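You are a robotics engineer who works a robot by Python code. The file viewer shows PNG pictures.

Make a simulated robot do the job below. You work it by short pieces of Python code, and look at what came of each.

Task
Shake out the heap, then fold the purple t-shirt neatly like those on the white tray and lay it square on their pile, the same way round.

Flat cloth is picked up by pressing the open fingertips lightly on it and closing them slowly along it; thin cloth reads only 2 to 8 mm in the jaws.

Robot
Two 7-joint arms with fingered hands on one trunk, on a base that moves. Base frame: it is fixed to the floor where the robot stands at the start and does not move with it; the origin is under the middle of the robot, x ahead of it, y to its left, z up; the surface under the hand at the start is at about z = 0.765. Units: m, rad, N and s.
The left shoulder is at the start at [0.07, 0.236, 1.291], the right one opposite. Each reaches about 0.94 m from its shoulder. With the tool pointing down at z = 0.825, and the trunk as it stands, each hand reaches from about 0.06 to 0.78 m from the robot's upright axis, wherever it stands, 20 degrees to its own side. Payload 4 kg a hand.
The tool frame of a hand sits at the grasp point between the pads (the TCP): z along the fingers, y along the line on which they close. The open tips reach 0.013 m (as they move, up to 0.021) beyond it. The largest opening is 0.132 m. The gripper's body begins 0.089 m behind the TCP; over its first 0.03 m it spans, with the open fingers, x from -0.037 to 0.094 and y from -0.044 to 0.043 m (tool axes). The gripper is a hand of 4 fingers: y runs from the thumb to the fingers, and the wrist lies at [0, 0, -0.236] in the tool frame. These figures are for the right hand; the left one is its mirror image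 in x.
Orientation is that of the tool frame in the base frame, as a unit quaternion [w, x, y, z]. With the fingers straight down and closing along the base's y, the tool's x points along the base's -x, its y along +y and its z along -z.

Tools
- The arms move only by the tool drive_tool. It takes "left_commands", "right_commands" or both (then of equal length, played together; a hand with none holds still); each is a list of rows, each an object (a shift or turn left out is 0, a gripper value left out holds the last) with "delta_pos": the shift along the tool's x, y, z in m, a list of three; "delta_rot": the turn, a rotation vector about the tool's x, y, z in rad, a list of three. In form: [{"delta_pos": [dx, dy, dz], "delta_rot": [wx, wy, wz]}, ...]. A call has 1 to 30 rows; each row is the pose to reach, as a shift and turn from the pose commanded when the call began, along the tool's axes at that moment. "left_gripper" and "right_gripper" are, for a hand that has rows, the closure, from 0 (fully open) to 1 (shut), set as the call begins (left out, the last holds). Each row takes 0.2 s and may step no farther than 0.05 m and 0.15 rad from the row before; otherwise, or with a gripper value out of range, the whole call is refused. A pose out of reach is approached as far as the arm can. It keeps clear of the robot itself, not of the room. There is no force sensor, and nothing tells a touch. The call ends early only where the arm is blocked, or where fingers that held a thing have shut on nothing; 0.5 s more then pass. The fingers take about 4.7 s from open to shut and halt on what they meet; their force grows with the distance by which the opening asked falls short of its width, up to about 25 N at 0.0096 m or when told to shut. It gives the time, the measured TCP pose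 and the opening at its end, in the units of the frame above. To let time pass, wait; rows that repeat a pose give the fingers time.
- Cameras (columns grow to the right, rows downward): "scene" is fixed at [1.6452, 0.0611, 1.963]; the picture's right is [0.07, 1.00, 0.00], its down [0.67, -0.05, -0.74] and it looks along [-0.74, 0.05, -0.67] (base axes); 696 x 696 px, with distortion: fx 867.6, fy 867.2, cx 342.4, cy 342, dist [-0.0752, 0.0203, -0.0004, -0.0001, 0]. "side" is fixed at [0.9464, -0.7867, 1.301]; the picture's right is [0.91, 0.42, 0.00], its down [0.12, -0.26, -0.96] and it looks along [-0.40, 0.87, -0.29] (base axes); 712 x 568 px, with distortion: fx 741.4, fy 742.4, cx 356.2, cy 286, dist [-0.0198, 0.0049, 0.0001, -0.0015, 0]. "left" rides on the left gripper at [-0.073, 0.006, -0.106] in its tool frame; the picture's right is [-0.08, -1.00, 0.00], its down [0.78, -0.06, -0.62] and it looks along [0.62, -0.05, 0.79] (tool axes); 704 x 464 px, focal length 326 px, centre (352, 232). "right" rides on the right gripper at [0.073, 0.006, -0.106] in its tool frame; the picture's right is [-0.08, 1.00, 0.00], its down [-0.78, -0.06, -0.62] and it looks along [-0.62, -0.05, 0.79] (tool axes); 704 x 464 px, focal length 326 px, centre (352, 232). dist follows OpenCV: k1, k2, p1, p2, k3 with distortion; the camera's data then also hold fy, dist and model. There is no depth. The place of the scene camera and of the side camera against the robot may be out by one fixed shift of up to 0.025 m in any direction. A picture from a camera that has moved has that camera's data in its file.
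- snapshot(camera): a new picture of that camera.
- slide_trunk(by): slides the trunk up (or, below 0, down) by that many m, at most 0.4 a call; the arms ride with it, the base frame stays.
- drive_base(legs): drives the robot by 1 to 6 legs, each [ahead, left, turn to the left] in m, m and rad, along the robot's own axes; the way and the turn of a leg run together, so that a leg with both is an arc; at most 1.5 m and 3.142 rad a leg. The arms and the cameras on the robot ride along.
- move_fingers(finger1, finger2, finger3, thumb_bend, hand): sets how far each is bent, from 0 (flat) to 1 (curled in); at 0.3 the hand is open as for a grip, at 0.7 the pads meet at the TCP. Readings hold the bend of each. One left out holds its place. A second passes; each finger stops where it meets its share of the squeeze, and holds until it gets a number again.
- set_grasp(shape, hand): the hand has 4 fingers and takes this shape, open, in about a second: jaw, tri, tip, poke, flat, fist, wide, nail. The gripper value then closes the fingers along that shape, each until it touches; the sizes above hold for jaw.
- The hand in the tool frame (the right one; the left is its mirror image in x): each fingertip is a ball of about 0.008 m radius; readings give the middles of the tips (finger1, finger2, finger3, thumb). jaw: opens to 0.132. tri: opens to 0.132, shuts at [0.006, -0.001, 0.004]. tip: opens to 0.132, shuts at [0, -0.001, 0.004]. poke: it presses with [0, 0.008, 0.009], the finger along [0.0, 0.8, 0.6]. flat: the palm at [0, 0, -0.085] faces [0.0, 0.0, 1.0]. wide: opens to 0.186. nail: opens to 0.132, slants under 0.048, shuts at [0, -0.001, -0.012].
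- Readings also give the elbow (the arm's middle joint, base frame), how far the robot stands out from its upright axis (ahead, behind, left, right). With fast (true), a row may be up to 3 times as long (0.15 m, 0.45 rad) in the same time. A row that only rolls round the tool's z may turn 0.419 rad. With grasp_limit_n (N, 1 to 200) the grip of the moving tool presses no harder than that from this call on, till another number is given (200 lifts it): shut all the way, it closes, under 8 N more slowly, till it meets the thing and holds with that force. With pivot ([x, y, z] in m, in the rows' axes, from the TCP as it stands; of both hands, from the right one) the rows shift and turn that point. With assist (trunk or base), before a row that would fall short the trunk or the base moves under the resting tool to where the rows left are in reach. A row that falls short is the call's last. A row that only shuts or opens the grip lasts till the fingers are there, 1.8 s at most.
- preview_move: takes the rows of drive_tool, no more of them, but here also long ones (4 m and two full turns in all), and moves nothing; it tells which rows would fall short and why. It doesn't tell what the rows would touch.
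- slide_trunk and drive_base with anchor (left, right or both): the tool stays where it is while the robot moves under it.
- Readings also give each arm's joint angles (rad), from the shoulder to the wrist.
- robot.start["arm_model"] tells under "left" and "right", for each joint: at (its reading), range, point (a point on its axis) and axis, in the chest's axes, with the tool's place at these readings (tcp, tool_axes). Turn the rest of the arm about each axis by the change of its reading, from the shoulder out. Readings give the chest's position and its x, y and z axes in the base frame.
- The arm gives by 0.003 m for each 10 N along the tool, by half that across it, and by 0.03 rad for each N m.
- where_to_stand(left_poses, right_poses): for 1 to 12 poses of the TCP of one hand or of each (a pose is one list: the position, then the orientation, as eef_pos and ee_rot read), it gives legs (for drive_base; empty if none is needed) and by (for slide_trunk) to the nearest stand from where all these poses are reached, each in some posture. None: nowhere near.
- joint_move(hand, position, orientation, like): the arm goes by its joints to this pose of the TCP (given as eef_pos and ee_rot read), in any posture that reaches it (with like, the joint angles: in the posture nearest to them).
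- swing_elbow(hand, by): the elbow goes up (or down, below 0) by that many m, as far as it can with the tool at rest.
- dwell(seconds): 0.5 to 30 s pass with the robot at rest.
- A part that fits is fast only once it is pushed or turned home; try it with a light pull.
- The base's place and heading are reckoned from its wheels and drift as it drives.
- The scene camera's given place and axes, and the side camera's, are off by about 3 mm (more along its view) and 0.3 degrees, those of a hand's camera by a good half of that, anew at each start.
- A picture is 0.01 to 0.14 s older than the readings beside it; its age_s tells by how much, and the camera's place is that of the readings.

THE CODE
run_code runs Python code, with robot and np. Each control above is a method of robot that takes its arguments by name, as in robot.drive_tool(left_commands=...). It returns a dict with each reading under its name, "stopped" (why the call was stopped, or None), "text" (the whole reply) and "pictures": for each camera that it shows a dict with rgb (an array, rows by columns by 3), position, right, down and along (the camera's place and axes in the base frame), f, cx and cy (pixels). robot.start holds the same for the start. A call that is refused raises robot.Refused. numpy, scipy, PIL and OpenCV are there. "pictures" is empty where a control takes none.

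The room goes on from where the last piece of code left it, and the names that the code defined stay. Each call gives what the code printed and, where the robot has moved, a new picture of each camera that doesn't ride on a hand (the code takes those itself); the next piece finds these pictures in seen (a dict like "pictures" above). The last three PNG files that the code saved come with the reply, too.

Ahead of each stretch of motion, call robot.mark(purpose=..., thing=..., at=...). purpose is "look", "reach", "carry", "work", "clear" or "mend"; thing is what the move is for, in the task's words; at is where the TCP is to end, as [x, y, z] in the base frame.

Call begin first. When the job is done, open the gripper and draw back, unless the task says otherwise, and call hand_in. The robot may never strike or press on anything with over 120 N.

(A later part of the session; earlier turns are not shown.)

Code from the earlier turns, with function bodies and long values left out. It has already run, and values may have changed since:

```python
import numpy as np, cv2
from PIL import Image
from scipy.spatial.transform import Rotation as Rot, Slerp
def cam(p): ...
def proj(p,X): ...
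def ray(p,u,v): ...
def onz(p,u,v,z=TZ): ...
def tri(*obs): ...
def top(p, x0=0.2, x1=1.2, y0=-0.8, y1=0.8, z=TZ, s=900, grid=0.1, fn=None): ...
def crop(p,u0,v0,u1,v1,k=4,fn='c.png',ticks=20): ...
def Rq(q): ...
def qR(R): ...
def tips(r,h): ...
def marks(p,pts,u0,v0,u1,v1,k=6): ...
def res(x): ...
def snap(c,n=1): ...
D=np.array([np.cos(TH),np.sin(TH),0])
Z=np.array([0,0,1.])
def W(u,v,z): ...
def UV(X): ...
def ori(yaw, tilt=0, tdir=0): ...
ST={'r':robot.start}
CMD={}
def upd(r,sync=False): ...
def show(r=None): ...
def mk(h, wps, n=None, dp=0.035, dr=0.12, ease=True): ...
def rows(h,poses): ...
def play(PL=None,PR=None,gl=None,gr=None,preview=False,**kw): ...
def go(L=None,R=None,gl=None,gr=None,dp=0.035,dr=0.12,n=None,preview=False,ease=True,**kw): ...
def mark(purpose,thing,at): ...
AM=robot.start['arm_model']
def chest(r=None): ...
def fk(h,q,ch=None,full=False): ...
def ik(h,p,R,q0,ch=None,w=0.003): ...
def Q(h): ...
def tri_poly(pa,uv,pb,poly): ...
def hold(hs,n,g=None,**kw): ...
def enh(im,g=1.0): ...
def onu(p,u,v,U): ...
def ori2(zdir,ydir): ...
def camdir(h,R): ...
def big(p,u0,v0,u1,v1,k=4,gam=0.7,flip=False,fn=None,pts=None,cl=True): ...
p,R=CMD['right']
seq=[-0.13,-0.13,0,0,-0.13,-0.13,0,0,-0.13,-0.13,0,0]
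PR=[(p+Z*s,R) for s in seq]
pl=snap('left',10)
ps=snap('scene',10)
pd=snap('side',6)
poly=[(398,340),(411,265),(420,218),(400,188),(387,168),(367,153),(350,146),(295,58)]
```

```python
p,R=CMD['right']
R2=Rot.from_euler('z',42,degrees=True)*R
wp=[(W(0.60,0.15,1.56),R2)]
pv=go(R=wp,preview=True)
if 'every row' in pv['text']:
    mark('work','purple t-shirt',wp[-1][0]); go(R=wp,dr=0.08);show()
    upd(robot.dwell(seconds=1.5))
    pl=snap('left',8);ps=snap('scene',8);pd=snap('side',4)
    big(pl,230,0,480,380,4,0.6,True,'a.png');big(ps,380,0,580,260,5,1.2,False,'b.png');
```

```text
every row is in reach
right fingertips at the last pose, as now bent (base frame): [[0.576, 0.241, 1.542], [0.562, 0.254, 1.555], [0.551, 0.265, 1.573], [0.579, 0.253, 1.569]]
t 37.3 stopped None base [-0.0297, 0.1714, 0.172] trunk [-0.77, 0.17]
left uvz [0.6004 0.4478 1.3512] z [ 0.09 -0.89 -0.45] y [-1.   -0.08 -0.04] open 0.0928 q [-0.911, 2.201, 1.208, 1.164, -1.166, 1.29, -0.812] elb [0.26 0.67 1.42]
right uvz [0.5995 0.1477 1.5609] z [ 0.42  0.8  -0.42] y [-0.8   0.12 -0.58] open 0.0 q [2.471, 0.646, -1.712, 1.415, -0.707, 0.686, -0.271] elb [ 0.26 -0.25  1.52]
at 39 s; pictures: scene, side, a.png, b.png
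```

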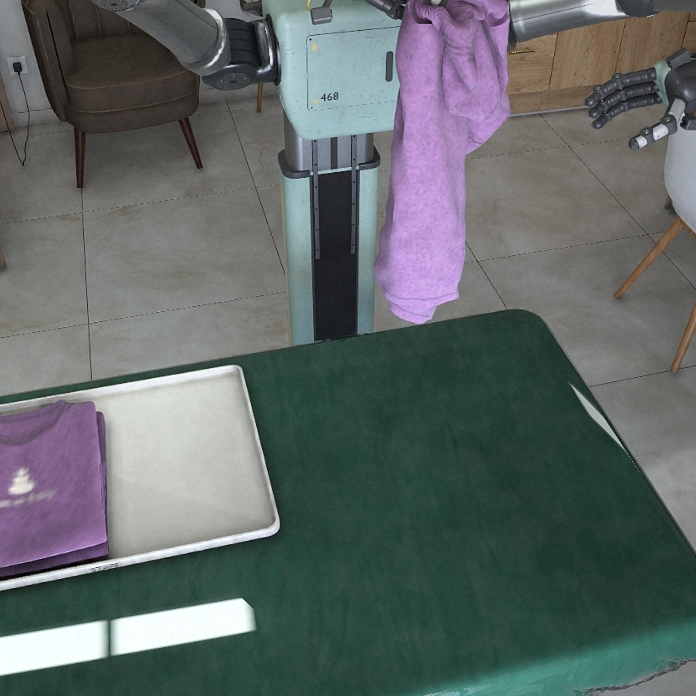

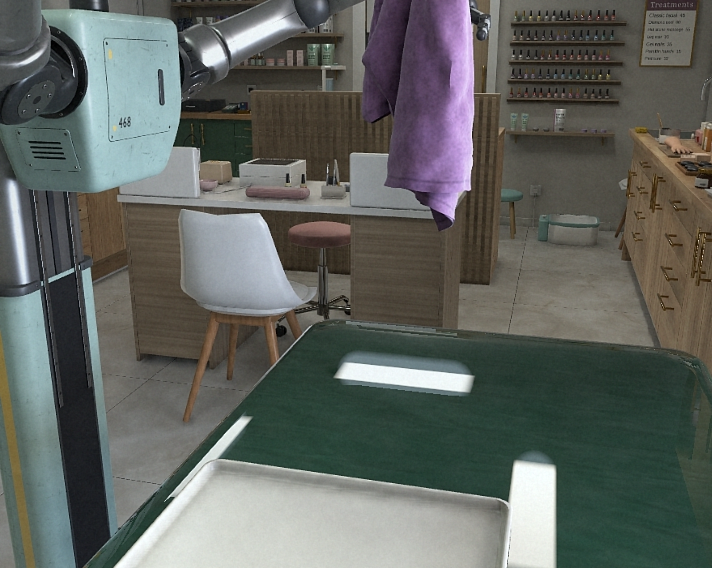

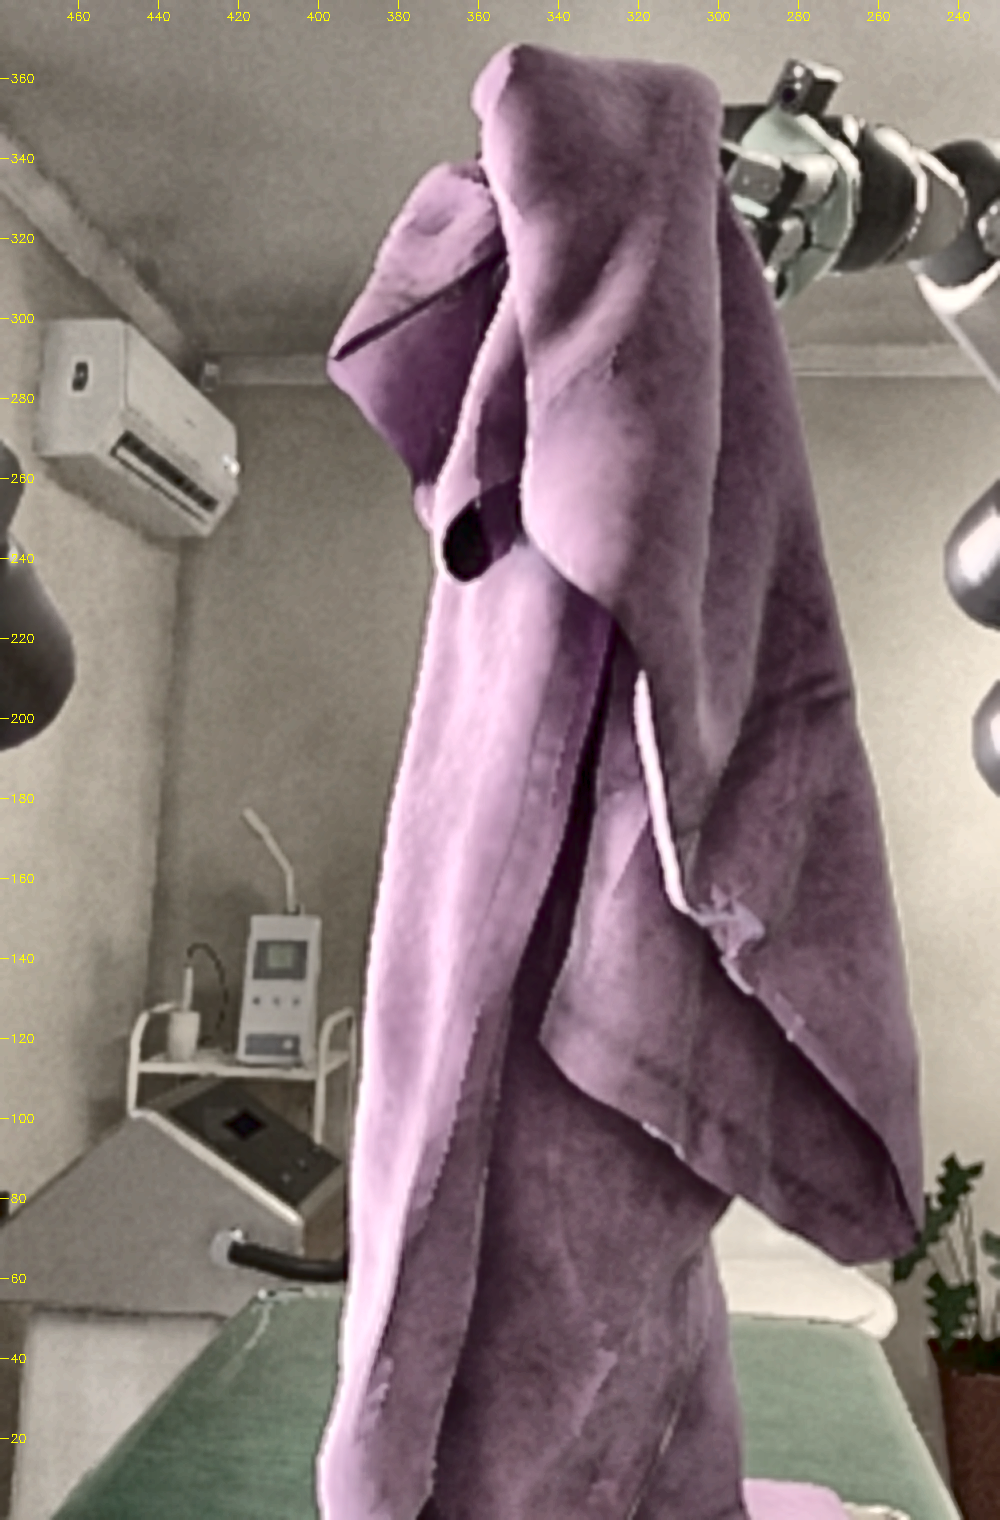

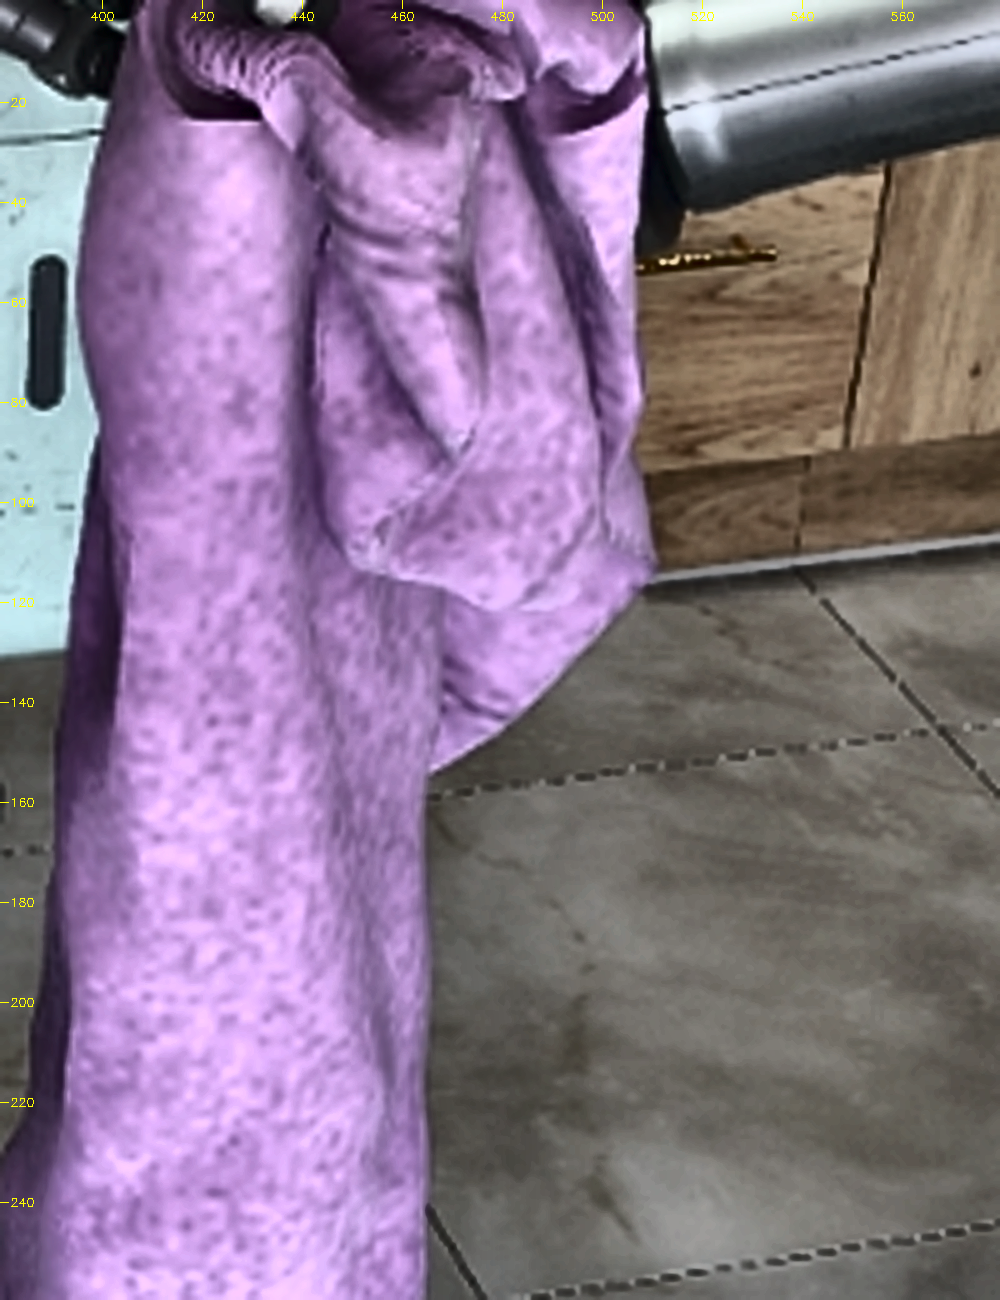

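```python
poly=[(349,250),(326,226),(319,210),(314,180),(308,153),(292,135)]
for uv in [(510,113),(495,130),(481,145),(466,154)]: print(uv,tri_poly(ps,uv,pl,poly))
print(tri((ps,481,145),(pl,312,172)))
print(tri_poly(pd,(372,122),pl,[(250,70),(265,64),(343,118)]))
```

```text
(510, 113) (array([0.5954, 0.2717, 1.3874]), 0.0002, array([325., 223.]))
(495, 130) (array([0.587 , 0.2558, 1.3583]), 0.0, array([316., 191.]))
(481, 145) (array([0.582 , 0.2389, 1.3337]), 0.0004, array([311., 165.]))
(466, 154) (array([0.5742, 0.2202, 1.3166]), 0.0001, array([304., 148.]))
(array([0.53452515, 0.33509104, 1.33824541]), [0.0029, 0.0029])
(array([0.5391, 0.1133, 1.2195]), 0.0004, array([279.,  74.]))
at 39 s; pictures: none, as the robot has not moved
```

```python
RL=ori2([-0.15,-1,0.25],[-1,0.15,0]);GL=W(0.578,0.222,1.348);zl=RL.apply([0,0,1])
wp=[(GL-0.065*zl,RL)]
pv=go(L=wp+[(GL,RL)],preview=True)
if 'every row' in pv['text']:
    mark('reach','purple t-shirt',GL); go(L=wp,gl=0.56,dp=0.025,dr=0.08);show()
    pl=snap('left',6);ps=snap('scene',6)
    big(pl,150,0,560,330,3,0.6,True,'a.png',pts=[GL,W(0.583,0.241,1.337)]);big(ps,420,40,600,220,5,1.2,False,'b.png',pts=[GL,W(0.583,0.241,1.337)]+list(tips(ST['r'],'left')));
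```

```text
left hand would fall short: row 7, 8, 9, 10 (row 7: joint 1, 5 at its end (1 is at the shoulder); short by 0.016 m and 0.07 rad; another posture of the arm reaches the last pose; with assist the robot looks for a place from which the rows are in reach)
left fingertips at the last pose, as now bent (base frame): [[0.476, 0.304, 1.328], [0.476, 0.31, 1.351], [0.476, 0.315, 1.373], [0.585, 0.314, 1.351]]
at 39 s; pictures: scene, side
```

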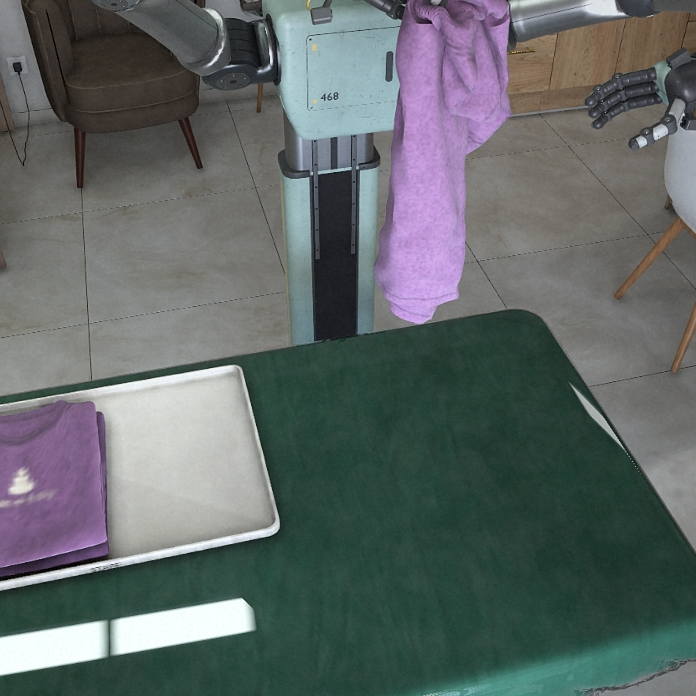

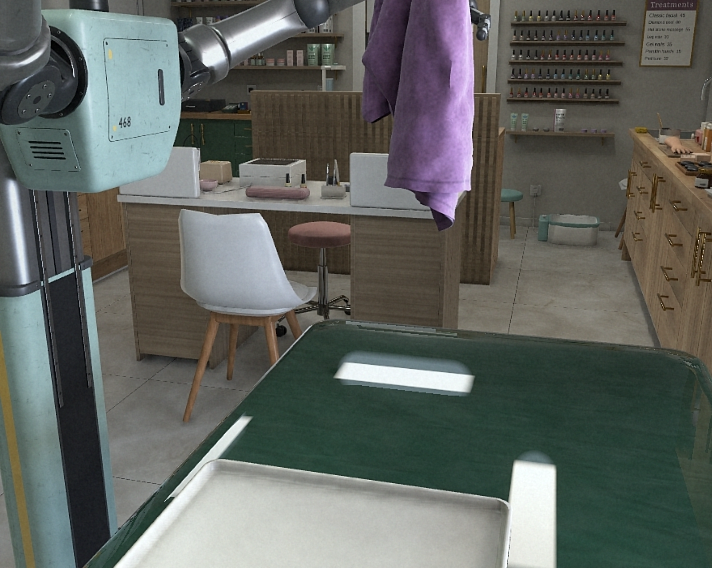

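```python
rng=np.random.default_rng(0)
def margin(h,q):
    lo,hi=np.array(AM[h]['range']).T; return np.minimum(q-lo,hi-q)
def sols(h,p,R,n=40,ch=None):
    lo,hi=np.array(AM[h]['range']).T;out=[]
    for i in range(n):
        q,e,a=ik(h,p,R,rng.uniform(lo,hi)*0.8,ch,w=0.0003)
        if e<0.002 and a<0.01: out.append(q)
    return out
q0=Q('left');pre=GL-0.10*zl
SS=sols('left',pre,RL,50)
SS.sort(key=lambda q:q[0])
for q in SS:
    path=np.array([UV(fk('left',q0+(q-q0)*t)[0]) for t in np.linspace(0,1,11)])
    print(q.round(2),'m %.2f'%margin('left',q).min(),'elb',UV(fk('left',q,None,True)[2][3]).round(2),'min',path.min(0).round(2),'max',path.max(0).round(2))
```

```text
[ 1.11  0.68 -0.52  1.21 -1.3   1.09 -0.84] m 0.16 elb [0.33 0.61 1.19] min [0.51 0.32 1.25] max [0.6  0.7  1.38]
[ 1.11  0.68 -0.51  1.2  -1.32  1.09 -0.85] m 0.15 elb [0.33 0.61 1.19] min [0.51 0.32 1.25] max [0.6  0.7  1.38]
[ 1.11  0.65 -0.46  1.17 -1.41  1.05 -0.91] m 0.06 elb [0.34 0.61 1.19] min [0.51 0.32 1.24] max [0.6  0.71 1.38]
[ 1.11  0.73 -0.6   1.26 -1.14  1.15 -0.73] m 0.33 elb [0.32 0.63 1.19] min [0.51 0.32 1.25] max [0.6  0.69 1.38]
[ 1.12  0.79 -0.69  1.32 -0.92  1.19 -0.58] m 0.55 elb [0.31 0.64 1.2 ] min [0.52 0.32 1.26] max [0.6  0.69 1.37]
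[ 1.12  0.8  -0.71  1.33 -0.88  1.2  -0.55] m 0.59 elb [0.31 0.64 1.2 ] min [0.52 0.32 1.26] max [0.6  0.68 1.37]
[ 1.13  0.82 -0.75  1.35 -0.78  1.22 -0.48] m 0.69 elb [0.31 0.65 1.2 ] min [0.52 0.32 1.26] max [0.6  0.68 1.37]
[ 1.13  0.84 -0.79  1.37 -0.71  1.22 -0.43] m 0.76 elb [0.3  0.65 1.2 ] min [0.53 0.32 1.26] max [0.6  0.68 1.37]
[ 1.14  0.85 -0.82  1.38 -0.63  1.23 -0.37] m 0.78 elb [0.3  0.65 1.21] min [0.53 0.32 1.26] max [0.6  0.68 1.37]
[ 1.14  0.86 -0.83  1.38 -0.61  1.23 -0.36] m 0.77 elb [0.3  0.65 1.21] min [0.53 0.32 1.27] max [0.6  0.68 1.37]
[ 1.15  0.87 -0.86  1.39 -0.55  1.24 -0.32] m 0.77 elb [0.3  0.66 1.21] min [0.53 0.32 1.27] max [0.6  0.68 1.37]
[ 1.15  0.87 -0.88  1.4  -0.51  1.24 -0.29] m 0.77 elb [0.3  0.66 1.21] min [0.53 0.32 1.27] max [0.6  0.68 1.37]
[ 1.16  0.89 -0.91  1.4  -0.44  1.25 -0.25] m 0.76 elb [0.3  0.66 1.21] min [0.53 0.32 1.27] max [0.6  0.68 1.37]
[ 1.17  0.89 -0.93  1.41 -0.39  1.25 -0.21] m 0.76 elb [0.3  0.66 1.21] min [0.53 0.32 1.27] max [0.6  0.68 1.37]
[ 1.17  0.9  -0.95  1.41 -0.36  1.25 -0.19] m 0.76 elb [0.29 0.66 1.21] min [0.54 0.32 1.27] max [0.6  0.68 1.37]
[ 1.18  0.91 -0.98  1.42 -0.31  1.25 -0.15] m 0.75 elb [0.29 0.66 1.22] min [0.54 0.32 1.27] max [0.6  0.68 1.37]
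[ 1.18  0.91 -0.99  1.42 -0.29  1.25 -0.14] m 0.75 elb [0.29 0.66 1.22] min [0.54 0.32 1.27] max [0.6  0.68 1.37]
[ 1.18  0.91 -0.99  1.42 -0.28  1.25 -0.13] m 0.75 elb [0.29 0.66 1.22] min [0.54 0.32 1.27] max [0.6  0.68 1.37]
[ 1.21  0.92 -1.07  1.43 -0.14  1.26 -0.04] m 0.75 elb [0.29 0.67 1.22] min [0.54 0.32 1.27] max [0.61 0.68 1.37]
[ 1.28  0.94 -1.22  1.43  0.14  1.26  0.15] m 0.75 elb [0.29 0.67 1.23] min [0.55 0.32 1.27] max [0.61 0.68 1.37]
[ 1.29  0.94 -1.26  1.42  0.2   1.26  0.19] m 0.75 elb [0.29 0.67 1.24] min [0.55 0.32 1.27] max [0.61 0.68 1.37]
[ 1.31  0.94 -1.3   1.42  0.27  1.25  0.24] m 0.75 elb [0.29 0.67 1.24] min [0.55 0.32 1.27] max [0.61 0.68 1.37]
[ 1.38  0.94 -1.46  1.4   0.52  1.24  0.41] m 0.77 elb [0.3  0.67 1.25] min [0.56 0.32 1.27] max [0.62 0.69 1.37]
[ 1.49  0.9  -1.69  1.33  0.89  1.2   0.67] m 0.58 elb [0.31 0.66 1.27] min [0.57 0.32 1.26] max [0.63 0.71 1.37]
[ 1.58  0.84 -1.88  1.25  1.19  1.13  0.88] m 0.27 elb [0.32 0.65 1.28] min [0.57 0.32 1.25] max [0.64 0.74 1.37]
[ 1.62  0.8  -1.98  1.2   1.33  1.08  0.98] m 0.14 elb [0.33 0.64 1.29] min [0.58 0.32 1.24] max [0.65 0.75 1.37]
[ 1.63  0.79 -2.01  1.19  1.37  1.07  1.  ] m 0.10 elb [0.33 0.63 1.29] min [0.58 0.32 1.24] max [0.65 0.75 1.37]
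at 39 s; pictures: none, as the robot has not moved
```

```python
mark('reach','purple t-shirt',GL)
pre=GL-0.11*zl
try:
    r=upd(robot.joint_move(hand='left',position=[float(x) for x in pre],orientation=qR(RL),like=[1.3,0.94,-1.28,1.42,0.24,1.25,0.22]),True);show()
    pl=snap('left',6);ps=snap('scene',6)
    big(pl,150,0,560,330,3,0.6,True,'a.png',pts=[GL,W(0.583,0.241,1.337)]);big(ps,420,40,620,220,5,1.2,False,'b.png',pts=[GL,W(0.583,0.241,1.337)]+list(tips(ST['r'],'left')));
except robot.Refused as e: print('refused',e)
```

```text
refused it found no way there; nothing moved
at 39 s; pictures: scene, side
```

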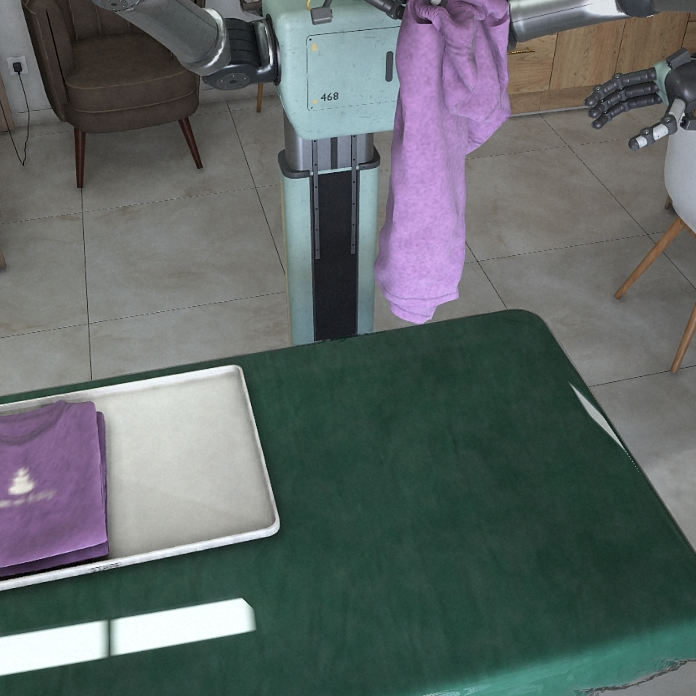

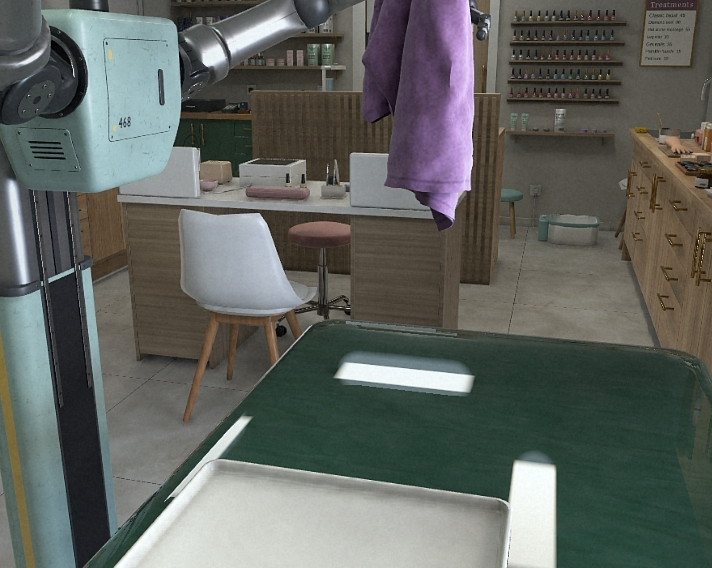

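```python
def exc(h,q0,q):
    P_=np.array([fk(h,q0+(q-q0)*t)[0] for t in np.linspace(0,1,15)]);a,b=P_[0],P_[-1];d=b-a
    t=np.clip((P_-a)@d/(d@d),0,1);dev=np.linalg.norm(P_-a-np.outer(t,d),axis=1).max()
    return dev,min(a[2],b[2])-P_[:,2].min(),min(UV(x)[1] for x in P_)
q0=Q('left');best=[]
for s in [0.11,0.16,0.22,0.28]:
  for du in [0,-0.08]:
    p=GL-s*zl+du*D
    for j3 in [-0.6,-0.9,-1.2,-1.5,-1.8]:
        q,e,a=ik('left',p,RL,np.array([1.3,1.0,j3,1.4,-(j3+1.15)*1.8,1.25,-(j3+1.1)*1.2]),w=0.001)
        if e<0.003: best.append((exc('left',q0,q),s,du,q.round(2),margin('left',q).min()))
for b in sorted(best,key=lambda b:b[0][0])[:25]: print(np.round(b[0],3),b[1:])
```

```text
[0.182 0.04  0.328] (0.11, -0.08, array([ 0.9 ,  1.07, -0.72,  1.74, -0.27,  1.15, -0.09]), np.float64(0.7724190740108559))
[0.19  0.038 0.328] (0.11, -0.08, array([ 1.21,  1.16, -1.24,  1.74,  0.26,  1.16,  0.21]), np.float64(0.7719461769887013))
[0.194 0.025 0.376] (0.16, -0.08, array([ 0.88,  1.1 , -0.69,  1.64, -0.33,  1.29, -0.15]), np.float64(0.7202767648567958))
[0.197 0.003 0.447] (0.28, -0.08, array([ 0.96,  1.16, -0.9 ,  1.33,  0.06,  1.63,  0.11]), np.float64(0.37992147910908636))
[0.198 0.023 0.376] (0.16, -0.08, array([ 1.11,  1.18, -1.14,  1.64,  0.28,  1.29,  0.24]), np.float64(0.7181850964739853))
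[0.199 0.006 0.447] (0.28, -0.08, array([ 1.07,  1.17, -0.95,  1.3 , -0.42,  1.64, -0.31]), np.float64(0.36969994983510834))
[0.201 0.049 0.328] (0.11, -0.08, array([ 0.78,  0.88, -0.34,  1.69, -0.87,  1.08, -0.41]), np.float64(0.5985467845989715))
[0.204 0.04  0.328] (0.11, -0.08, array([ 1.43,  1.16, -1.57,  1.72,  0.54,  1.13,  0.36]), np.float64(0.7893079320487026))
[0.207 0.011 0.447] (0.28, -0.08, array([ 1.2 ,  1.16, -1.07,  1.25, -0.72,  1.66, -0.6 ]), np.float64(0.3428479046696167))
[0.209 0.001 0.447] (0.28, -0.08, array([ 0.92,  1.11, -0.91,  1.29,  0.53,  1.64,  0.54]), np.float64(0.3623013287722936))
[0.212 0.01  0.433] (0.22, -0.08, array([ 0.98,  1.18, -0.97,  1.5 ,  0.2 ,  1.46,  0.21]), np.float64(0.5507733012604799))
[0.212 0.012 0.433] (0.22, -0.08, array([ 0.93,  1.14, -0.75,  1.49, -0.43,  1.45, -0.26]), np.float64(0.5537975795413097))
[0.213 0.026 0.376] (0.16, -0.08, array([ 1.34,  1.18, -1.49,  1.61,  0.66,  1.26,  0.47]), np.float64(0.7440405999125175))
[0.213 0.032 0.376] (0.16, -0.08, array([ 0.82,  0.95, -0.4 ,  1.57, -0.95,  1.22, -0.54]), np.float64(0.5129837117512964))
[0.224 0.    0.447] (0.28, -0.08, array([ 0.91,  1.04, -0.88,  1.22,  0.84,  1.69,  0.85]), np.float64(0.32135130257562294))
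[0.225 0.049 0.328] (0.11, -0.08, array([ 1.7 ,  1.11, -1.97,  1.69,  0.88,  1.08,  0.54]), np.float64(0.58812583225748))
[0.228 0.009 0.433] (0.22, -0.08, array([ 1.11,  1.16, -1.22,  1.45,  0.73,  1.45,  0.61]), np.float64(0.5611439515815373))
[0.23  0.018 0.433] (0.22, -0.08, array([ 1.  ,  1.06, -0.67,  1.39, -1.04,  1.43, -0.73]), np.float64(0.4282852500590273))
[0.239 0.034 0.376] (0.16, -0.08, array([ 1.58,  1.13, -1.88,  1.55,  1.06,  1.2 ,  0.72]), np.float64(0.41010897729142637))
[0.244 0.053 0.328] (0.11, 0, array([ 1.17,  0.9 , -0.95,  1.39, -0.39,  1.28, -0.21]), np.float64(0.7317549194441035))
[0.245 0.051 0.328] (0.11, 0, array([ 1.26,  0.95, -1.2 ,  1.41,  0.11,  1.28,  0.13]), np.float64(0.7234698875175549))
[0.253 0.008 0.433] (0.22, -0.08, array([ 1.22,  1.09, -1.42,  1.34,  1.2 ,  1.42,  0.99]), np.float64(0.2645930372630896))
[0.258 0.062 0.328] (0.11, 0, array([ 1.14,  0.81, -0.72,  1.3 , -0.93,  1.23, -0.59]), np.float64(0.5400784351895768))
[0.259 0.054 0.328] (0.11, 0, array([ 1.38,  0.94, -1.47,  1.37,  0.59,  1.26,  0.47]), np.float64(0.74363855683875))
[0.259 0.039 0.376] (0.16, 0, array([ 1.23,  0.96, -1.16,  1.3 ,  0.1 ,  1.41,  0.13]), np.float64(0.5929654628002479))
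at 39 s; pictures: none, as the robot has not moved
```

```python
mark('reach','purple t-shirt',GL)
for s,du,like in [(0.13,-0.08,[0.9,1.07,-0.72,1.70,-0.27,1.2,-0.09]),(0.15,-0.11,[0.85,1.15,-0.72,1.78,-0.27,1.2,-0.09])]:
    try:
        r=upd(robot.joint_move(hand='left',position=[float(x) for x in GL-s*zl+du*D],orientation=qR(RL),like=like),True);show();break
    except robot.Refused as e: print('refused',e)
pv=go(L=[(GL-0.065*zl,RL),(GL,RL)],preview=True)
```

```text
refused it found no way there; nothing moved
refused it found no way there; nothing moved
left hand would fall short: row 7, 8, 9, 10 (row 7: joint 1, 5 at its end (1 is at the shoulder); short by 0.016 m and 0.07 rad; another posture of the arm reaches the last pose; with assist the robot looks for a place from which the rows are in reach)
left fingertips at the last pose, as now bent (base frame): [[0.476, 0.304, 1.328], [0.476, 0.31, 1.351], [0.476, 0.315, 1.373], [0.585, 0.314, 1.351]]
at 39 s; pictures: scene, side
```

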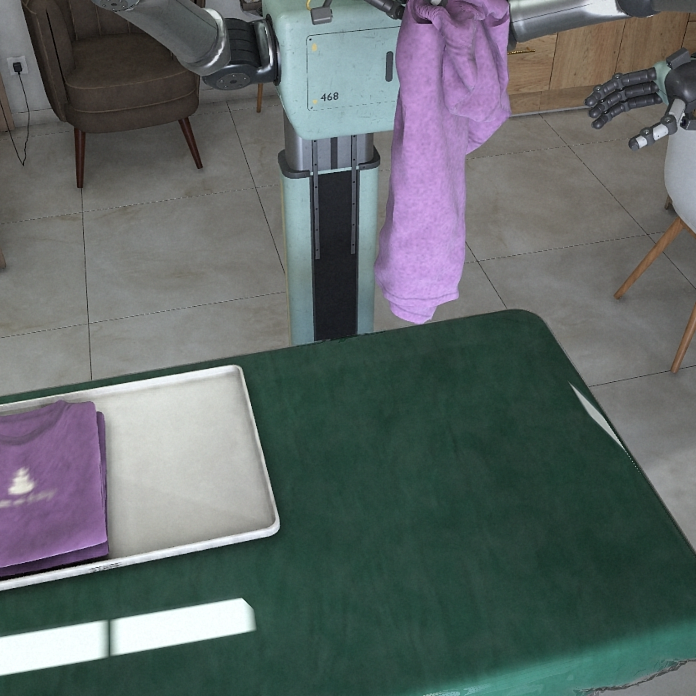

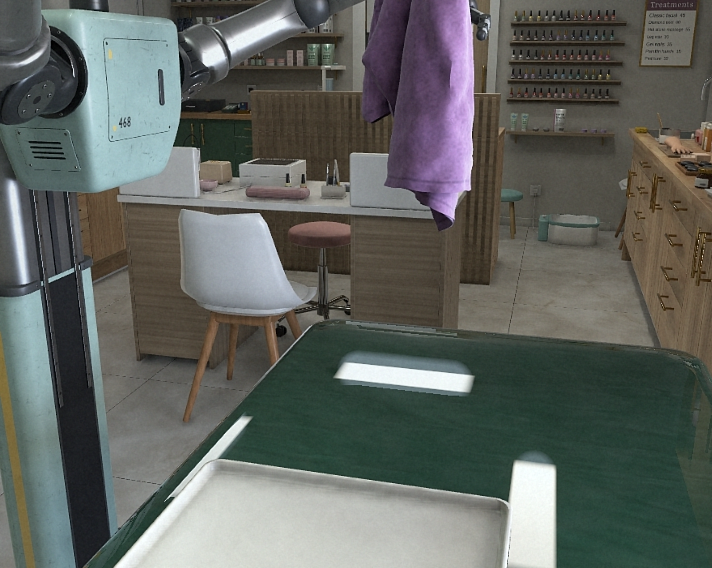

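```python
q0=Q('left');best=[]
for u in [0.50,0.44,0.38]:
 for v in [0.36,0.45,0.55]:
  for z in [1.25,1.32]:
   for nm,R in [('RL',RL),('mid',ori2([0.2,-1,-0.1],[-1,0,0]))]:
    for j1,j3 in [(0.5,-0.2),(0.9,-0.7)]:
        p=W(u,v,z);q,e,a=ik('left',p,R,np.array([j1,1.2,j3,1.7,-0.5,1.2,-0.3]),w=0.001)
        if e<0.003 and a<0.02 and q[1]<1.4: best.append((exc('left',q0,q),(u,v,z),nm,q.round(2)))
for b in sorted(best,key=lambda b:b[0][0]+3*max(0,b[0][1]-0.01))[:25]: print(np.round(b[0],3),b[1:])
```

```text
[0.044 0.    0.447] ((0.38, 0.55, 1.32), 'mid', array([-0.41,  1.3 ,  1.08,  1.78, -1.41,  1.24, -0.74]))
[0.044 0.    0.447] ((0.38, 0.55, 1.32), 'mid', array([-0.41,  1.3 ,  1.08,  1.78, -1.41,  1.24, -0.74]))
[0.048 0.    0.447] ((0.38, 0.55, 1.32), 'RL', array([-0.32,  1.33,  0.6 ,  1.68, -0.74,  1.69, -0.41]))
[0.049 0.    0.447] ((0.38, 0.55, 1.32), 'RL', array([-0.34,  1.31,  0.61,  1.7 , -0.62,  1.69, -0.3 ]))
[0.068 0.    0.447] ((0.44, 0.55, 1.32), 'mid', array([ 0.17,  1.38,  0.44,  1.61, -1.39,  1.2 , -0.81]))
[0.07  0.    0.447] ((0.44, 0.55, 1.32), 'mid', array([ 0.19,  1.38,  0.42,  1.6 , -1.41,  1.2 , -0.82]))
[0.078 0.    0.447] ((0.44, 0.55, 1.25), 'mid', array([-0.05,  1.33,  0.5 ,  1.62, -1.38,  1.18, -0.96]))
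[0.08  0.    0.447] ((0.44, 0.55, 1.25), 'mid', array([-0.02,  1.32,  0.48,  1.62, -1.41,  1.17, -0.97]))
[0.085 0.    0.447] ((0.44, 0.55, 1.32), 'RL', array([ 0.37,  1.37, -0.14,  1.52, -0.54,  1.7 , -0.29]))
[0.089 0.    0.447] ((0.38, 0.45, 1.32), 'mid', array([ 0.04,  1.06,  0.81,  2.11, -1.26,  0.98, -0.32]))
[0.093 0.001 0.447] ((0.38, 0.45, 1.25), 'RL', array([-0.18,  1.18,  0.35,  1.92, -0.75,  1.42, -0.51]))
[0.093 0.    0.447] ((0.38, 0.45, 1.25), 'mid', array([-0.18,  1.  ,  0.82,  2.12, -1.27,  0.96, -0.53]))
[0.095 0.006 0.447] ((0.38, 0.45, 1.32), 'RL', array([-0.  ,  1.09,  0.44,  1.95, -0.78,  1.36, -0.26]))
[0.097 0.002 0.447] ((0.44, 0.45, 1.32), 'mid', array([ 0.13,  1.22,  0.51,  1.97, -1.05,  0.98, -0.35]))
[0.101 0.    0.447] ((0.44, 0.45, 1.25), 'mid', array([-0.06,  1.16,  0.53,  1.98, -1.05,  0.96, -0.53]))
[0.102 0.006 0.447] ((0.38, 0.45, 1.32), 'RL', array([ 0.06,  1.06,  0.44,  1.94, -0.91,  1.35, -0.33]))
[0.103 0.    0.447] ((0.44, 0.55, 1.25), 'RL', array([ 0.33,  1.38, -0.32,  1.49, -0.39,  1.74, -0.36]))
[0.105 0.    0.447] ((0.44, 0.55, 1.25), 'RL', array([ 0.4 ,  1.39, -0.39,  1.49, -0.47,  1.75, -0.44]))
[0.102 0.012 0.36 ] ((0.38, 0.36, 1.32), 'mid', array([ 0.1 ,  1.03,  0.64,  2.34, -0.98,  0.78, -0.06]))
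[0.112 0.    0.447] ((0.44, 0.45, 1.25), 'mid', array([ 0.03,  1.11,  0.51,  1.96, -1.17,  0.93, -0.57]))
[0.113 0.01  0.36 ] ((0.38, 0.36, 1.25), 'mid', array([-0.13,  0.97,  0.65,  2.35, -1.  ,  0.76, -0.28]))
[0.123 0.007 0.447] ((0.44, 0.45, 1.32), 'RL', array([ 0.32,  1.2 ,  0.  ,  1.78, -0.58,  1.4 , -0.23]))
[0.123 0.007 0.447] ((0.44, 0.45, 1.32), 'RL', array([ 0.32,  1.2 ,  0.  ,  1.78, -0.6 ,  1.4 , -0.23]))
[0.125 0.001 0.447] ((0.44, 0.45, 1.25), 'RL', array([ 0.24,  1.26, -0.16,  1.75, -0.49,  1.45, -0.37]))
[0.126 0.001 0.447] ((0.44, 0.45, 1.25), 'RL', array([ 0.24,  1.25, -0.16,  1.75, -0.51,  1.45, -0.39]))
at 39 s; pictures: none, as the robot has not moved
```

```python
mark('reach','purple t-shirt',GL)
for p,like in [(W(0.46,0.42,1.32),[0.5,1.15,-0.2,1.76,-0.55,1.35,-0.23]),(W(0.44,0.45,1.32),[0.32,1.2,0,1.78,-0.58,1.4,-0.23]),(W(0.40,0.50,1.32),[0.0,1.2,0.4,1.8,-0.7,1.5,-0.3])]:
    try:
        r=upd(robot.joint_move(hand='left',position=[float(x) for x in p],orientation=qR(RL),like=like),True);show();break
    except robot.Refused as e: print('refused',e)
pv=go(L=[(GL-0.12*zl,RL),(GL,RL)],preview=True)
```

```text
refused it found no way there; nothing moved
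refused it found no way there; nothing moved
refused it found no way there; nothing moved
left hand would fall short: row 5, 6, 7, 8, 9, 10, 11, 12 (row 5: joint 1 at its end (1 is at the shoulder); short by 0.015 m and 0.087 rad; another posture of the arm reaches the last pose; with assist the robot looks for a place from which the rows are in reach)
left fingertips at the last pose, as now bent (base frame): [[0.476, 0.304, 1.328], [0.476, 0.31, 1.351], [0.476, 0.315, 1.373], [0.585, 0.314, 1.351]]
at 39 s; pictures: scene, side
```

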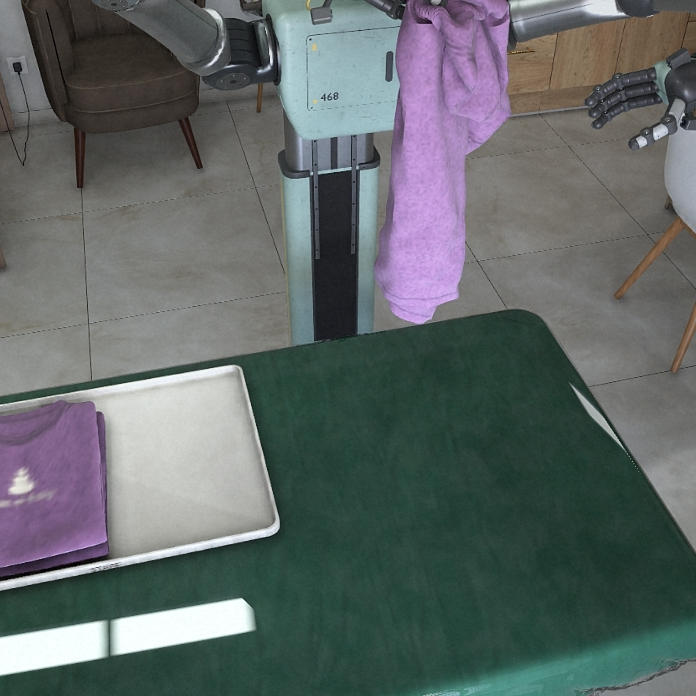

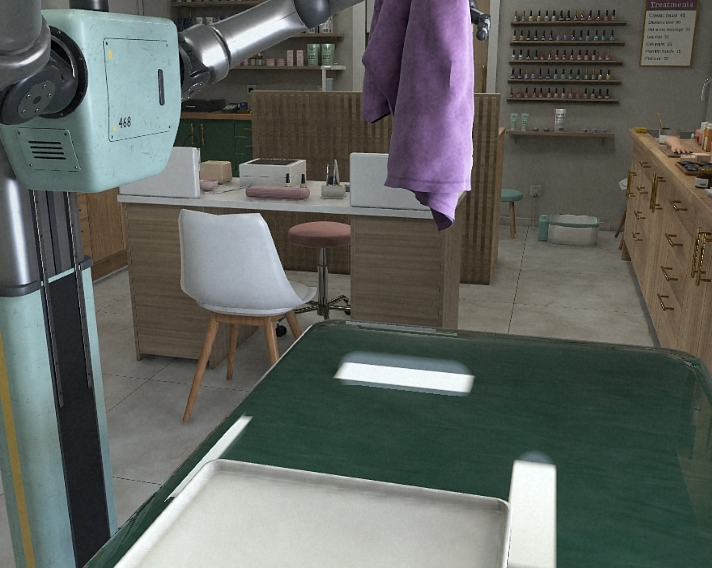

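```python
for zd in [(-0.1,-1,0.1),(0,-1,0.0),(0.1,-1,0.1),(0,-1,-0.1),(0.1,-1,-0.1),(0.2,-1,0.0),(0.0,-1,-0.25)]:
    R=ori2(zd,[-1,0,0]);z_=R.apply([0,0,1]);print(zd,end=' ')
    r=robot.preview_move(left_commands=rows('left',mk('left',[(GL-0.08*z_,R),(GL,R)],12)));print(r['text'].split('\n')[0][:160])
print([m for m in dir(robot) if not m.startswith('_')])
import inspect
print(robot.joint_move.__doc__)
```

```text
(-0.1, -1, 0.1) every row is in reach
(0, -1, 0.0) every row is in reach
(0.1, -1, 0.1) every row is in reach
(0, -1, -0.1) every row is in reach
(0.1, -1, -0.1) every row is in reach
(0.2, -1, 0.0) every row is in reach
(0.0, -1, -0.25) every row is in reach
['Refused', 'start']
None
at 39 s; pictures: scene, side
```

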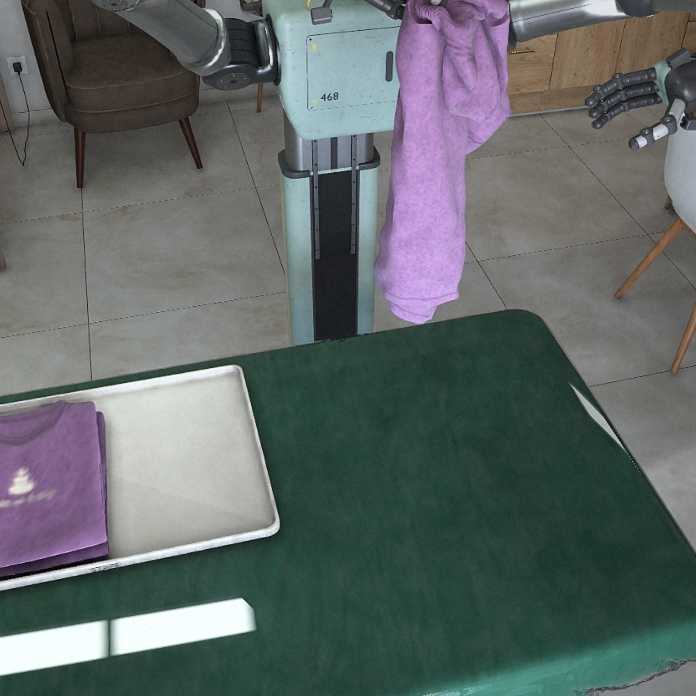

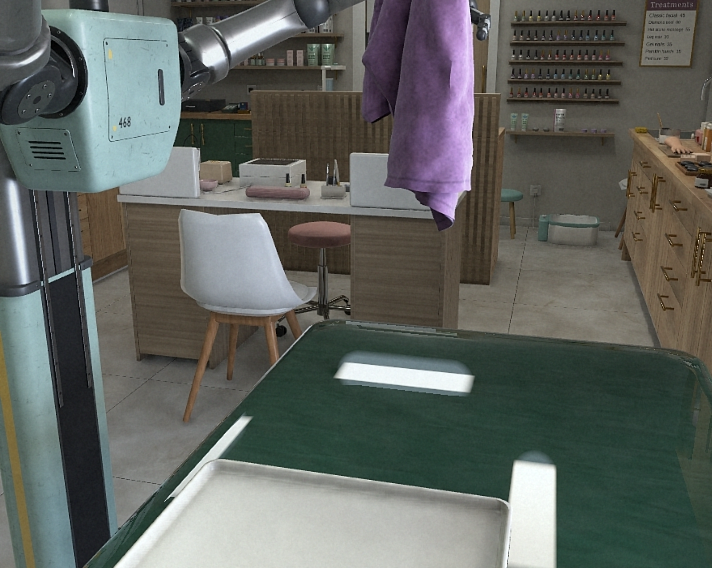

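```python
mark('reach','purple t-shirt',GL)
RL2=ori2([-0.15,-1,0.35],[-1,0.15,0]);z2=RL2.apply([0,0,1])
try:
    r=upd(robot.joint_move(hand='left',position=[float(x) for x in GL-0.13*z2],orientation=qR(RL2)),True);show()
except robot.Refused as e: print('refused',repr(e))
```

```text
refused Refused('it found no way there; nothing moved')
at 39 s; pictures: scene, side
```

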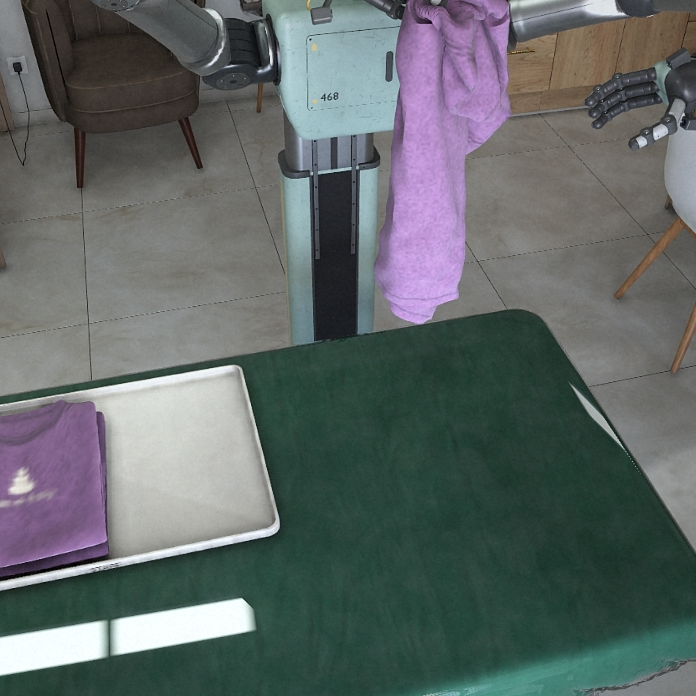

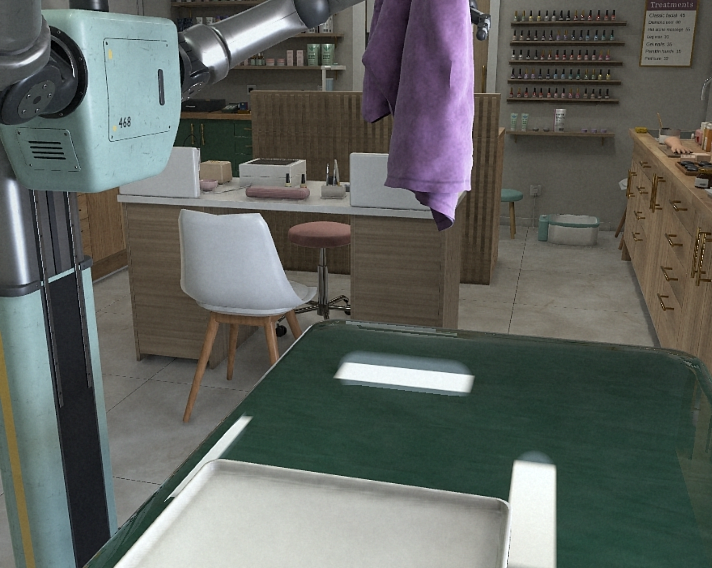

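```python
r0=ST['r']
try:
    r=upd(robot.joint_move(hand='left',position=r0['left_eef_pos'],orientation=r0['left_ee_rot'],like=r0['left_joint angles']),True);show()
except robot.Refused as e: print('refused',repr(e))
```

```text
t 40.3 stopped None base [-0.0297, 0.1714, 0.172] trunk [-0.77, 0.17]
left uvz [0.6005 0.448  1.3513] z [ 0.09 -0.89 -0.45] y [-1.   -0.08 -0.04] open 0.0928 q [-0.89, 2.189, 1.169, 1.192, -1.087, 1.299, -0.749] elb [0.25 0.67 1.42]
right uvz [0.5996 0.1471 1.5613] z [ 0.42  0.8  -0.42] y [-0.8   0.12 -0.58] open 0.0 q [2.47, 0.648, -1.712, 1.417, -0.707, 0.686, -0.271] elb [ 0.26 -0.25  1.52]
at 40 s; pictures: scene, side
```

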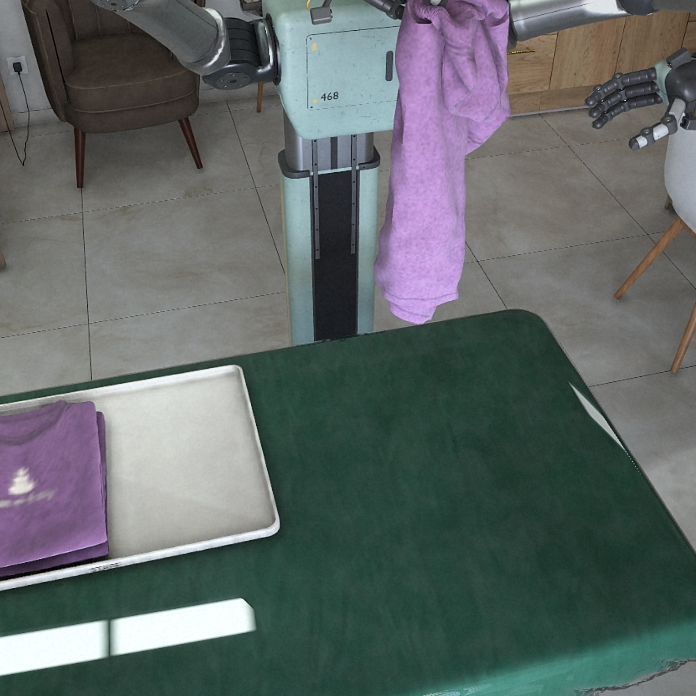

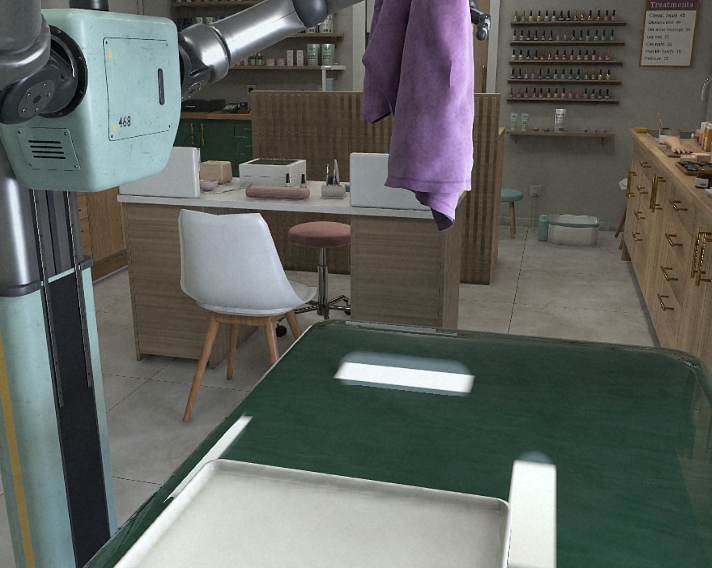

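```python
q0=Q('left');Rnow=CMD['left'][1];cands=[]
for u in [0.54,0.48,0.42,0.36]:
 for v in [0.40,0.48,0.56]:
  for z in [1.27,1.36]:
    for j1,j3 in [(0.4,0.0),(1.2,-1.0)]:
        p=W(u,v,z);q,e,a=ik('left',p,Rnow,np.array([j1,1.2,j3,1.7,-0.8,1.0,-0.5]),w=0.001)
        if e<0.003 and a<0.02 and q[1]<1.45 and margin('left',q).min()>0.2:
            ex=exc('left',q0,q)
            rot=max((fk('left',q0+(q-q0)*t)[1].inv()*Rnow).magnitude() for t in np.linspace(0,1,9))
            if ex[0]<0.19 and ex[1]<0.03: cands.append((np.linalg.norm(p-GL),(u,v,z),q,ex,rot))
cands.sort(key=lambda c:c[0]);print(len(cands))
mark('reach','purple t-shirt',GL)
for c in cands[:24]:
    try:
        r=upd(robot.joint_move(hand='left',position=[float(x) for x in W(*c[1])],orientation=qR(Rnow),like=[float(x) for x in c[2]]),True);print('ok',c);show();break
    except robot.Refused as e: print('refused',c[1],c[2].round(2),np.round(c[3],2),round(c[4],2),e)
```

```text
3
ok (np.float64(0.21765109694187168), (0.48, 0.4, 1.27), array([ 1.41093942,  1.34627662, -0.93704883,  1.87894409, -1.10101823,
        0.90018648, -0.50212873]), (np.float64(0.18659201383060056), np.float64(0.0), np.float64(0.4)), 0.3808962449438935)
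t 45.6 stopped None base [-0.0297, 0.1714, 0.172] trunk [-0.77, 0.17]
left uvz [0.4801 0.3996 1.2697] z [ 0.09 -0.89 -0.45] y [-1.   -0.08 -0.04] open 0.0928 q [1.407, 1.356, -0.925, 1.895, -1.089, 0.901, -0.485] elb [0.17 0.74 1.29]
right uvz [0.5993 0.1473 1.561 ] z [ 0.42  0.8  -0.42] y [-0.8   0.12 -0.58] open 0.0 q [2.484, 0.644, -1.735, 1.414, -0.686, 0.696, -0.258] elb [ 0.25 -0.25  1.52]
at 46 s; pictures: scene, side
```

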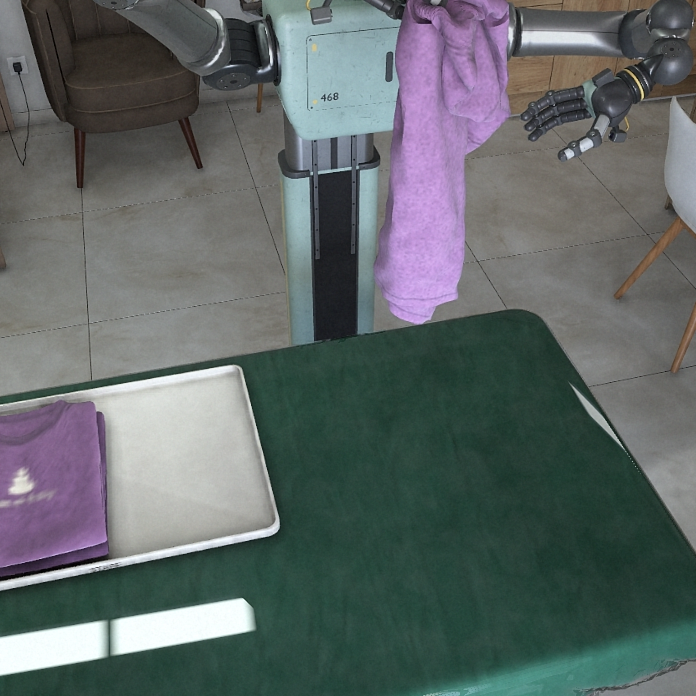

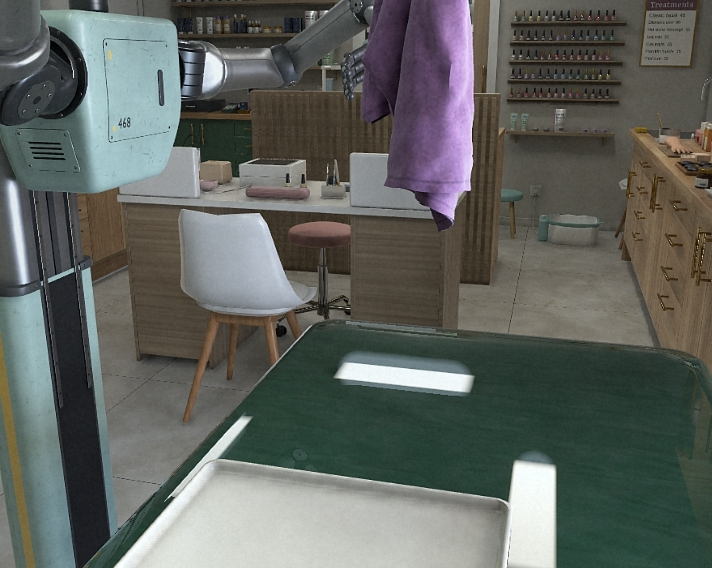

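```python
pl0=snap('left',6)
big(pl0,300,0,620,420,3,0.6,True,'c.png',pts=[GL,W(0.583,0.241,1.337)])
wp=[(GL-0.065*zl,RL)]
pv=go(L=wp+[(GL,RL)],preview=True)
if 'every row' in pv['text']:
    mark('reach','purple t-shirt',GL); go(L=wp,gl=0.56,dp=0.025,dr=0.09);show()
    pl=snap('left',6);ps=snap('scene',6)
    big(pl,150,0,560,330,3,0.6,True,'a.png',pts=[GL,W(0.583,0.241,1.337)]);big(ps,420,40,600,220,5,1.2,False,'b.png',pts=[GL,W(0.583,0.241,1.337)]+list(tips(ST['r'],'left')));
```

```text
every row is in reach
left fingertips at the last pose, as now bent (base frame): [[0.477, 0.307, 1.326], [0.477, 0.313, 1.349], [0.477, 0.318, 1.371], [0.586, 0.317, 1.348]]
t 49.1 stopped None base [-0.0297, 0.1714, 0.172] trunk [-0.77, 0.17]
left uvz [0.587  0.2838 1.332 ] z [-0.14 -0.96  0.24] y [-0.99  0.15  0.  ] open 0.0578 q [1.105, 0.819, -0.766, 1.471, -0.607, 1.122, -0.325] elb [0.31 0.65 1.2 ]
right uvz [0.5993 0.1468 1.5609] z [ 0.42  0.8  -0.42] y [-0.8   0.12 -0.58] open 0.0 q [2.484, 0.646, -1.733, 1.417, -0.688, 0.695, -0.258] elb [ 0.25 -0.25  1.52]
at 49 s; pictures: scene, side, c.png, a.png, b.png
```

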